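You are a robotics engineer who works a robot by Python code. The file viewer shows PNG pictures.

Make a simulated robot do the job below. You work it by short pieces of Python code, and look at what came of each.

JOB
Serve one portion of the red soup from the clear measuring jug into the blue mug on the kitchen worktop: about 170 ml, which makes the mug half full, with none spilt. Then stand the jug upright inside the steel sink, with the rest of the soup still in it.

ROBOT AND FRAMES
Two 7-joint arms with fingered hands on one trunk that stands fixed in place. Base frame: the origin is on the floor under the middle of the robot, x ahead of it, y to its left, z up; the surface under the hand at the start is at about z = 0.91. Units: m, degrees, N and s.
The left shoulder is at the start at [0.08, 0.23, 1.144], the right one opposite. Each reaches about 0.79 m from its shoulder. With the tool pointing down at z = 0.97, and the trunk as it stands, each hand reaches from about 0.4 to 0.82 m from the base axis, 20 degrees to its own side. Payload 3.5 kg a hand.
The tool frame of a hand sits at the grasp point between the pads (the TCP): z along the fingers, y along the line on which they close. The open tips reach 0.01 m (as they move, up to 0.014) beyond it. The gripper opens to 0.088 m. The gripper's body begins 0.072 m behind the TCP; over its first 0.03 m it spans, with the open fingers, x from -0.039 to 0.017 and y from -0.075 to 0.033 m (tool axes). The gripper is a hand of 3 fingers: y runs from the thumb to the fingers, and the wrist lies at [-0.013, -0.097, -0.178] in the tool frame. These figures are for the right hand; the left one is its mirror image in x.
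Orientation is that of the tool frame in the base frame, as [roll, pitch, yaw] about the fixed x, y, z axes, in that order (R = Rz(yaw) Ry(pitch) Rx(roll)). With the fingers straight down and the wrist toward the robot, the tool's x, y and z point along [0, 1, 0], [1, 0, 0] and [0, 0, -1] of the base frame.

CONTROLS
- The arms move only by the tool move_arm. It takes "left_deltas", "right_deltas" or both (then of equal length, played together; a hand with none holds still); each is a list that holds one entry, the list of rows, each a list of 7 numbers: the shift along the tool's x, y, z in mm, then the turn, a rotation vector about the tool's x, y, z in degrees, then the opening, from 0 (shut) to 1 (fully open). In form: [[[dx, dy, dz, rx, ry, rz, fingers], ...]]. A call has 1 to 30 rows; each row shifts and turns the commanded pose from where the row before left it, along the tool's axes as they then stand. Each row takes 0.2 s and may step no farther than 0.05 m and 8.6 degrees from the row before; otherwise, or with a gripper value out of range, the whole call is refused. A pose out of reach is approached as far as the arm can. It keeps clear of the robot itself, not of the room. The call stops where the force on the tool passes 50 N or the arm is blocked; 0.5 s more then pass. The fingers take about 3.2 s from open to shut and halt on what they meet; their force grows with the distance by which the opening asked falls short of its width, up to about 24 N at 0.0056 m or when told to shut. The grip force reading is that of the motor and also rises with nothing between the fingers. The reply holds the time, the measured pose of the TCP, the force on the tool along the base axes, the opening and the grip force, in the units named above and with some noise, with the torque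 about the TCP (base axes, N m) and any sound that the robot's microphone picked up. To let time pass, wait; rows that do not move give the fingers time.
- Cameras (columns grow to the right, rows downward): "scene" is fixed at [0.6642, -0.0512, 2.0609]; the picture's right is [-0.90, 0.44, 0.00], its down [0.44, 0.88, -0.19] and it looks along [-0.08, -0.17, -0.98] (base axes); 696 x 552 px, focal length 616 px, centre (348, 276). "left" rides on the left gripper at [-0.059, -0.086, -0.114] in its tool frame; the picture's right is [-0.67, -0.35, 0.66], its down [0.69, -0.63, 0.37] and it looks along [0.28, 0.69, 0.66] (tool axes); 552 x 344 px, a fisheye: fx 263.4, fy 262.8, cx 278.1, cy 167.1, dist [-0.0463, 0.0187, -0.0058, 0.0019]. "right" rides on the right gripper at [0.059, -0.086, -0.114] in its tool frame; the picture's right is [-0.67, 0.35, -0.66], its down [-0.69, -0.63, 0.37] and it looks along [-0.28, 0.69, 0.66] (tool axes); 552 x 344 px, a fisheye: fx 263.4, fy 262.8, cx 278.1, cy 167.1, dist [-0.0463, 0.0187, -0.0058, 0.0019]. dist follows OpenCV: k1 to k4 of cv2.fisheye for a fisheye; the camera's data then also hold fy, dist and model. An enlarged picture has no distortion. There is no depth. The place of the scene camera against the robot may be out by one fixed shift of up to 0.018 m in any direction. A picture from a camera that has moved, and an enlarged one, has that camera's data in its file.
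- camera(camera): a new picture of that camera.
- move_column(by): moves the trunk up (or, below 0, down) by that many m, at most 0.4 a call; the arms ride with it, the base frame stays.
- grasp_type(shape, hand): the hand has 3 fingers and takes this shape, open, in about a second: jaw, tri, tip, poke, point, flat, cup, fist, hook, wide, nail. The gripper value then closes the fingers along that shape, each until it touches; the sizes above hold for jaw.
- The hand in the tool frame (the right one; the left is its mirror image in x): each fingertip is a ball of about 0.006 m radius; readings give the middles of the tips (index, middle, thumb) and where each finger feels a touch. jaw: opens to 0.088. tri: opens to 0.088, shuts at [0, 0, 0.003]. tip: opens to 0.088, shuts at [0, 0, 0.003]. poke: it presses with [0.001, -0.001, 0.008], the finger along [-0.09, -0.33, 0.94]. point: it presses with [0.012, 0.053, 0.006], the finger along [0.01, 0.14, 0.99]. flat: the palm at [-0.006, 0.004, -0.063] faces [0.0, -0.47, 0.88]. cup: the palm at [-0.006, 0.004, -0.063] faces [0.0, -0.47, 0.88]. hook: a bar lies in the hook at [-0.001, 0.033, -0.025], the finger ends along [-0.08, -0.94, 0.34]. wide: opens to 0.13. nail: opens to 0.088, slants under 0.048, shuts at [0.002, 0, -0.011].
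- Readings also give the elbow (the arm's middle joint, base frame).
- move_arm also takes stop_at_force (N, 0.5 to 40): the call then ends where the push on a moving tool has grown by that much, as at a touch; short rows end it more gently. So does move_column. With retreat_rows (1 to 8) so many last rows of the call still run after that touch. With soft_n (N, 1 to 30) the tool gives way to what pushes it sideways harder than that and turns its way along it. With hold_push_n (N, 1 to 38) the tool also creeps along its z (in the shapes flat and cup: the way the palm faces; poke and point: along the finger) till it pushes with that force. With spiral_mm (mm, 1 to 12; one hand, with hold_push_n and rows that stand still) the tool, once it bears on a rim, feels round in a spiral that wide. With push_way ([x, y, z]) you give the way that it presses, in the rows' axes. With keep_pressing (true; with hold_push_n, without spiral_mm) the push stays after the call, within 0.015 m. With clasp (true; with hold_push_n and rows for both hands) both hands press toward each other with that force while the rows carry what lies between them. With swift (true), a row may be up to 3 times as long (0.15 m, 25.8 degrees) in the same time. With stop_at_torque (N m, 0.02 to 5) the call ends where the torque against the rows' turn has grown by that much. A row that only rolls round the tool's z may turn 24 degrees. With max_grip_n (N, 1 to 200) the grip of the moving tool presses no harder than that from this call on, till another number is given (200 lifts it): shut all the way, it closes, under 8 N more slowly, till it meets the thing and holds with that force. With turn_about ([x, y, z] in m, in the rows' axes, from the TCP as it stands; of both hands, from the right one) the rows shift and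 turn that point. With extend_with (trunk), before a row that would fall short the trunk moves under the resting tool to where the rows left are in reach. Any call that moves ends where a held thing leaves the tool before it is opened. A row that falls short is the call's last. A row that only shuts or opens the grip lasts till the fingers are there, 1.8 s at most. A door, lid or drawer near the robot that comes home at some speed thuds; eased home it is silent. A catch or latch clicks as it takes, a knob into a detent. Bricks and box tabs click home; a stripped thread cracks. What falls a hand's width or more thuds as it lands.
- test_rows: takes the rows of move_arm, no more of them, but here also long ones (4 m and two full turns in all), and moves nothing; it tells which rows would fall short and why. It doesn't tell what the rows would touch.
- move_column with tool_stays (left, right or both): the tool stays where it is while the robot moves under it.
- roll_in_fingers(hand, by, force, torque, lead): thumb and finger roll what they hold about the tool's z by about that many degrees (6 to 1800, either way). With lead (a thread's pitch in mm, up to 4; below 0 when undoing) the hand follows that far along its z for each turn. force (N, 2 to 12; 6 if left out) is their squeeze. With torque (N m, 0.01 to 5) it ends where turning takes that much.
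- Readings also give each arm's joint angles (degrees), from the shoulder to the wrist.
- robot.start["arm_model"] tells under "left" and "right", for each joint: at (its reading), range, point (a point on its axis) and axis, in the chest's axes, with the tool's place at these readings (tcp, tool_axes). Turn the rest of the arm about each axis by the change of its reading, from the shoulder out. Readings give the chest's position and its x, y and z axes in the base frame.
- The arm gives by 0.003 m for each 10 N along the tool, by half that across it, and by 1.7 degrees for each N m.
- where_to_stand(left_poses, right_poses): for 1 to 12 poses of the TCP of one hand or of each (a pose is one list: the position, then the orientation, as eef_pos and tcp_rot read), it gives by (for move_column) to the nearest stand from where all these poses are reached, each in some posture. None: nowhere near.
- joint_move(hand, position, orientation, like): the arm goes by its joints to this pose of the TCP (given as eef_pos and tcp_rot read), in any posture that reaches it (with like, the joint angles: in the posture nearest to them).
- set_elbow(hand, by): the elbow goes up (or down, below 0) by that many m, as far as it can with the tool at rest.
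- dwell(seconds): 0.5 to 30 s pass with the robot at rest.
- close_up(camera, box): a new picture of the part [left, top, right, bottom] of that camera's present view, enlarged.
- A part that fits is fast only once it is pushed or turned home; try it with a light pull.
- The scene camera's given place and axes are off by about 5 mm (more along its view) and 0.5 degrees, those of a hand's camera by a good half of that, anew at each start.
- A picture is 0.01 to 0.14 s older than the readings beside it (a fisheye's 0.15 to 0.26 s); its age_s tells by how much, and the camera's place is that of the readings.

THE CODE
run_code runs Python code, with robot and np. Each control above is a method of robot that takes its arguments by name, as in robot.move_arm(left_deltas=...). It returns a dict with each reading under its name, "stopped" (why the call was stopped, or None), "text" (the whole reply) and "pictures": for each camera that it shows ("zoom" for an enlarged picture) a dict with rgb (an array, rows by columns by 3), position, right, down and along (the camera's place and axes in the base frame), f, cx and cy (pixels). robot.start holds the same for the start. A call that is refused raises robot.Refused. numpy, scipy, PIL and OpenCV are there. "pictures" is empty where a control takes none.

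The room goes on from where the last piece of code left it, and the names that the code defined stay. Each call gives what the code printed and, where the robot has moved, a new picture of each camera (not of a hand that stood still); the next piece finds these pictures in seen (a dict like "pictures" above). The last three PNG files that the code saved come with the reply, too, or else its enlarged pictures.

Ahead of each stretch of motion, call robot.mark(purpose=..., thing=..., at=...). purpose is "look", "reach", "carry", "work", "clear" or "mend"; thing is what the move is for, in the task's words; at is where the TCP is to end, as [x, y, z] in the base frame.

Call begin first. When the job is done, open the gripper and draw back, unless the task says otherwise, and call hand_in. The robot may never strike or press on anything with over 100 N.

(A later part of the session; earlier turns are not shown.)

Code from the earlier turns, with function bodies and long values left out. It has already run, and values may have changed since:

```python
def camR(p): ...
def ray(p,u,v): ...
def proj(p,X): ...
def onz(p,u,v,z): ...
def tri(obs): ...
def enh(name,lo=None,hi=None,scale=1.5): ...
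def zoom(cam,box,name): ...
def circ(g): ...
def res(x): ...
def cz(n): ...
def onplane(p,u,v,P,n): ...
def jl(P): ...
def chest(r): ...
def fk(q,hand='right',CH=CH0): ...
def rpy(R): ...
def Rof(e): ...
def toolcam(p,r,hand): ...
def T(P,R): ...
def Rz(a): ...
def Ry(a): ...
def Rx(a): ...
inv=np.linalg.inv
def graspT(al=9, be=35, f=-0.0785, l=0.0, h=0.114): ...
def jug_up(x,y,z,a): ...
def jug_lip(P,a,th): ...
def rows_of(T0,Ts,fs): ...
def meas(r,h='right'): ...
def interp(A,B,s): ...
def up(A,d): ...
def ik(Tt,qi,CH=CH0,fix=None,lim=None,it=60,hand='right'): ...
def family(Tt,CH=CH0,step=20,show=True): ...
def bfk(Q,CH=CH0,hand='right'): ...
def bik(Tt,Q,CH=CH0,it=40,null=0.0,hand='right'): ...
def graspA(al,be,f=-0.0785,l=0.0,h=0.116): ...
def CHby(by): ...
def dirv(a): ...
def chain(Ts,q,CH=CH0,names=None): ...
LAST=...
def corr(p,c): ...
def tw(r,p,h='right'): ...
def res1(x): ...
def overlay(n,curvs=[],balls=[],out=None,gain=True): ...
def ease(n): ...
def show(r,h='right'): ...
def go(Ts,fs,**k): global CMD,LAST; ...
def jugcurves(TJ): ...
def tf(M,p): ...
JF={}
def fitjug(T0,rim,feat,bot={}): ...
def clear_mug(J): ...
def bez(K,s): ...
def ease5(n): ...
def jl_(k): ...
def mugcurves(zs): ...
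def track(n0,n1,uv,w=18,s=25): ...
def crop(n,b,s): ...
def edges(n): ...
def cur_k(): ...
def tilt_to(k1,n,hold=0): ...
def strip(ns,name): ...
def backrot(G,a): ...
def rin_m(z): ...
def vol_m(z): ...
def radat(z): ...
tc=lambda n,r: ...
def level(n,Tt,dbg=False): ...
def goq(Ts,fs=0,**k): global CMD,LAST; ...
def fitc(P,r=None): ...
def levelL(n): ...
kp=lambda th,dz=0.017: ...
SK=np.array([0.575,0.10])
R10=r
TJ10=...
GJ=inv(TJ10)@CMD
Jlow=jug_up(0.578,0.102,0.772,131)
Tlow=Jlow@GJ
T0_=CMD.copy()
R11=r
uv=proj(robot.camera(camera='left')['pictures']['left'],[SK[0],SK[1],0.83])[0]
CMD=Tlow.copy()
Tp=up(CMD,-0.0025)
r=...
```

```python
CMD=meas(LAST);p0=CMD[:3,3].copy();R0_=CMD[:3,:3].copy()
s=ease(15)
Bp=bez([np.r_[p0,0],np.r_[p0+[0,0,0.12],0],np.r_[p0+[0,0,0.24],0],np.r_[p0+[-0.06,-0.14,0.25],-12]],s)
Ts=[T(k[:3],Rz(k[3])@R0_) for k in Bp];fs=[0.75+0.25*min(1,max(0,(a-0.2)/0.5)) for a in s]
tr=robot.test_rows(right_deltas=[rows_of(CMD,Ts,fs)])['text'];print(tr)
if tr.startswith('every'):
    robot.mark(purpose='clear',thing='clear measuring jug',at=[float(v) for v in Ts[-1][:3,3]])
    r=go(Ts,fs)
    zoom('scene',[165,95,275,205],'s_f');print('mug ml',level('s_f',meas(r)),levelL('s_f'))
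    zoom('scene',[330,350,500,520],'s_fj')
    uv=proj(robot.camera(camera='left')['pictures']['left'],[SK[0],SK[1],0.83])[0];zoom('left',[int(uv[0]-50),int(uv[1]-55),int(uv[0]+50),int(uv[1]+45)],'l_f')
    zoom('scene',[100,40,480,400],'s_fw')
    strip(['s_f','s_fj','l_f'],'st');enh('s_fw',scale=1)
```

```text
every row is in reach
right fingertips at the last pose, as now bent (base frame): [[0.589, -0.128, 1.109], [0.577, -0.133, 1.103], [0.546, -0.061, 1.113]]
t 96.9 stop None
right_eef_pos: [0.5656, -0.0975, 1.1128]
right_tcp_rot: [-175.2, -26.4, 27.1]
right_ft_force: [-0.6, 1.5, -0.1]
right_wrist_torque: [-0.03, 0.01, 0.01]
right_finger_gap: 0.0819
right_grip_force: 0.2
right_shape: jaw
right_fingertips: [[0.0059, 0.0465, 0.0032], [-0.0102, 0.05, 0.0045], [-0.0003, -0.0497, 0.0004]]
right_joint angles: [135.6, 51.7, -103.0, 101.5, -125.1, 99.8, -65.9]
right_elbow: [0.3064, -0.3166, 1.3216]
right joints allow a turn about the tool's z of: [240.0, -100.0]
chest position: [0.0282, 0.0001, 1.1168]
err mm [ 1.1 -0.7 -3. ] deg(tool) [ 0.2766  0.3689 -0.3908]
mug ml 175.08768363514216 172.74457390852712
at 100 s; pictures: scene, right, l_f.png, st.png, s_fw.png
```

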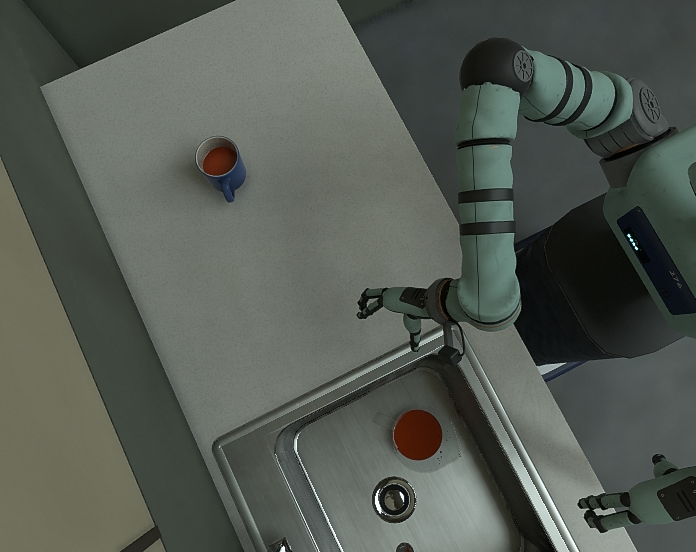

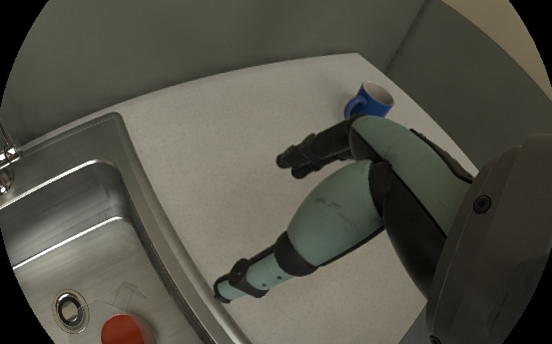

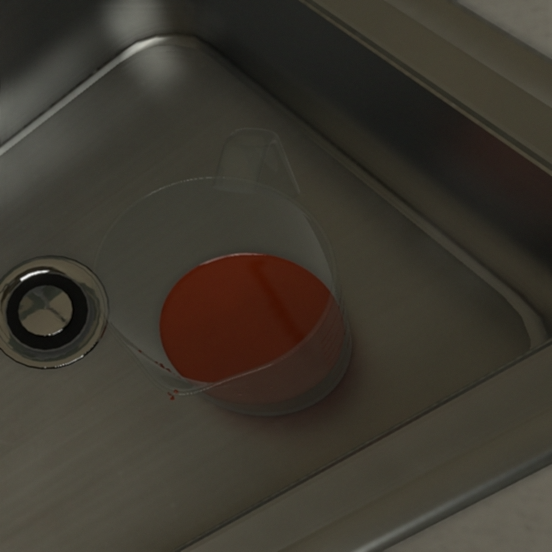

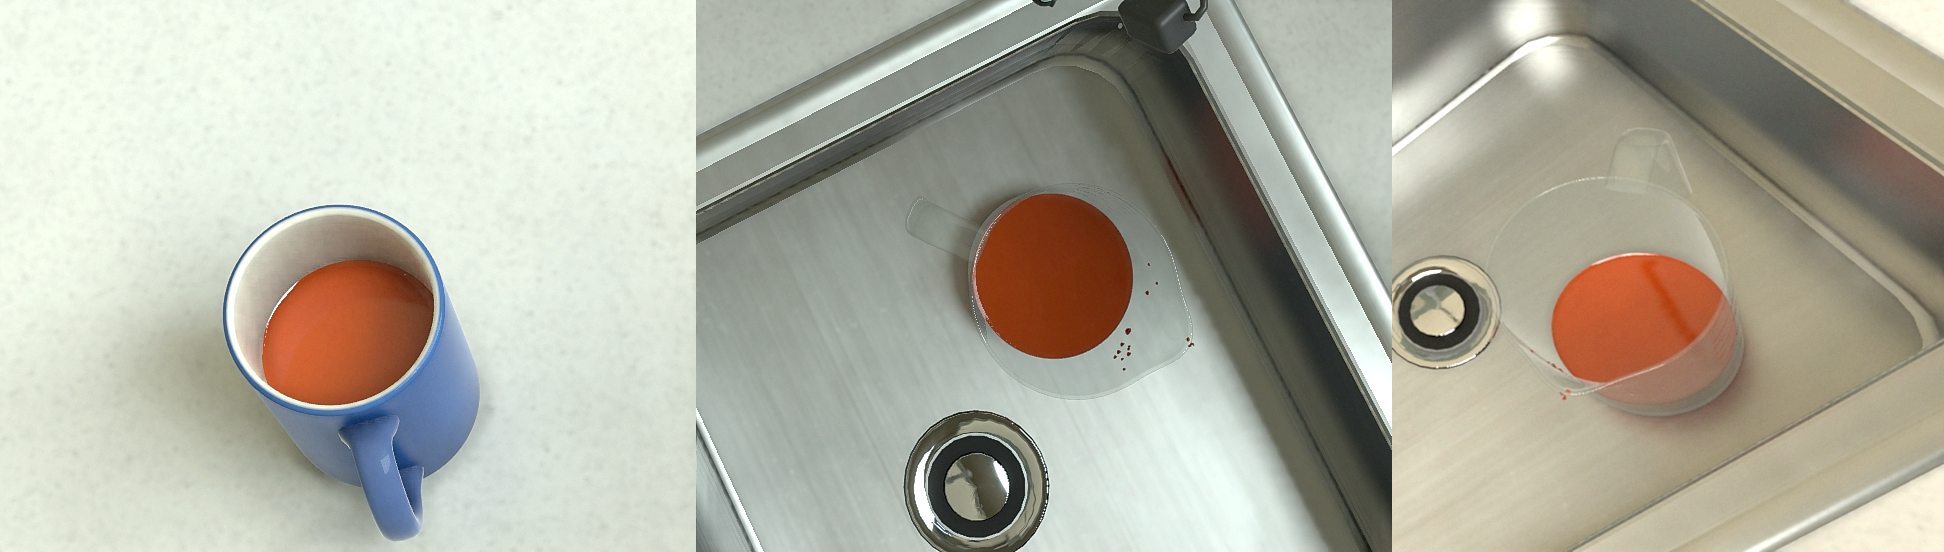

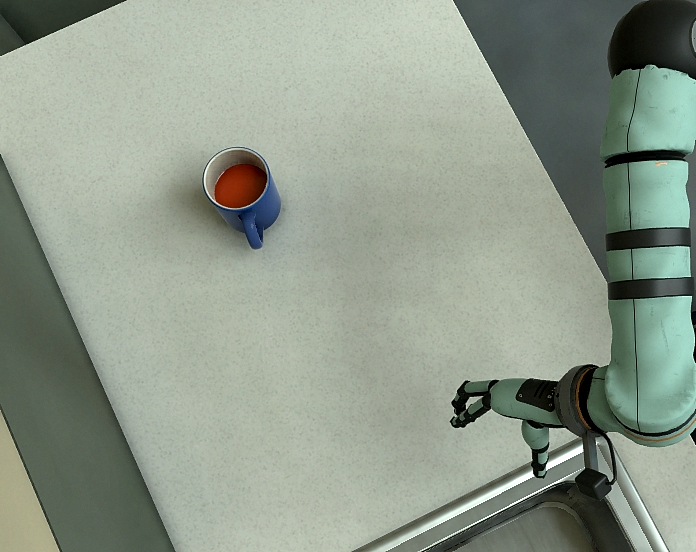

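Request:
hand_in()

```text
Handed in.
```

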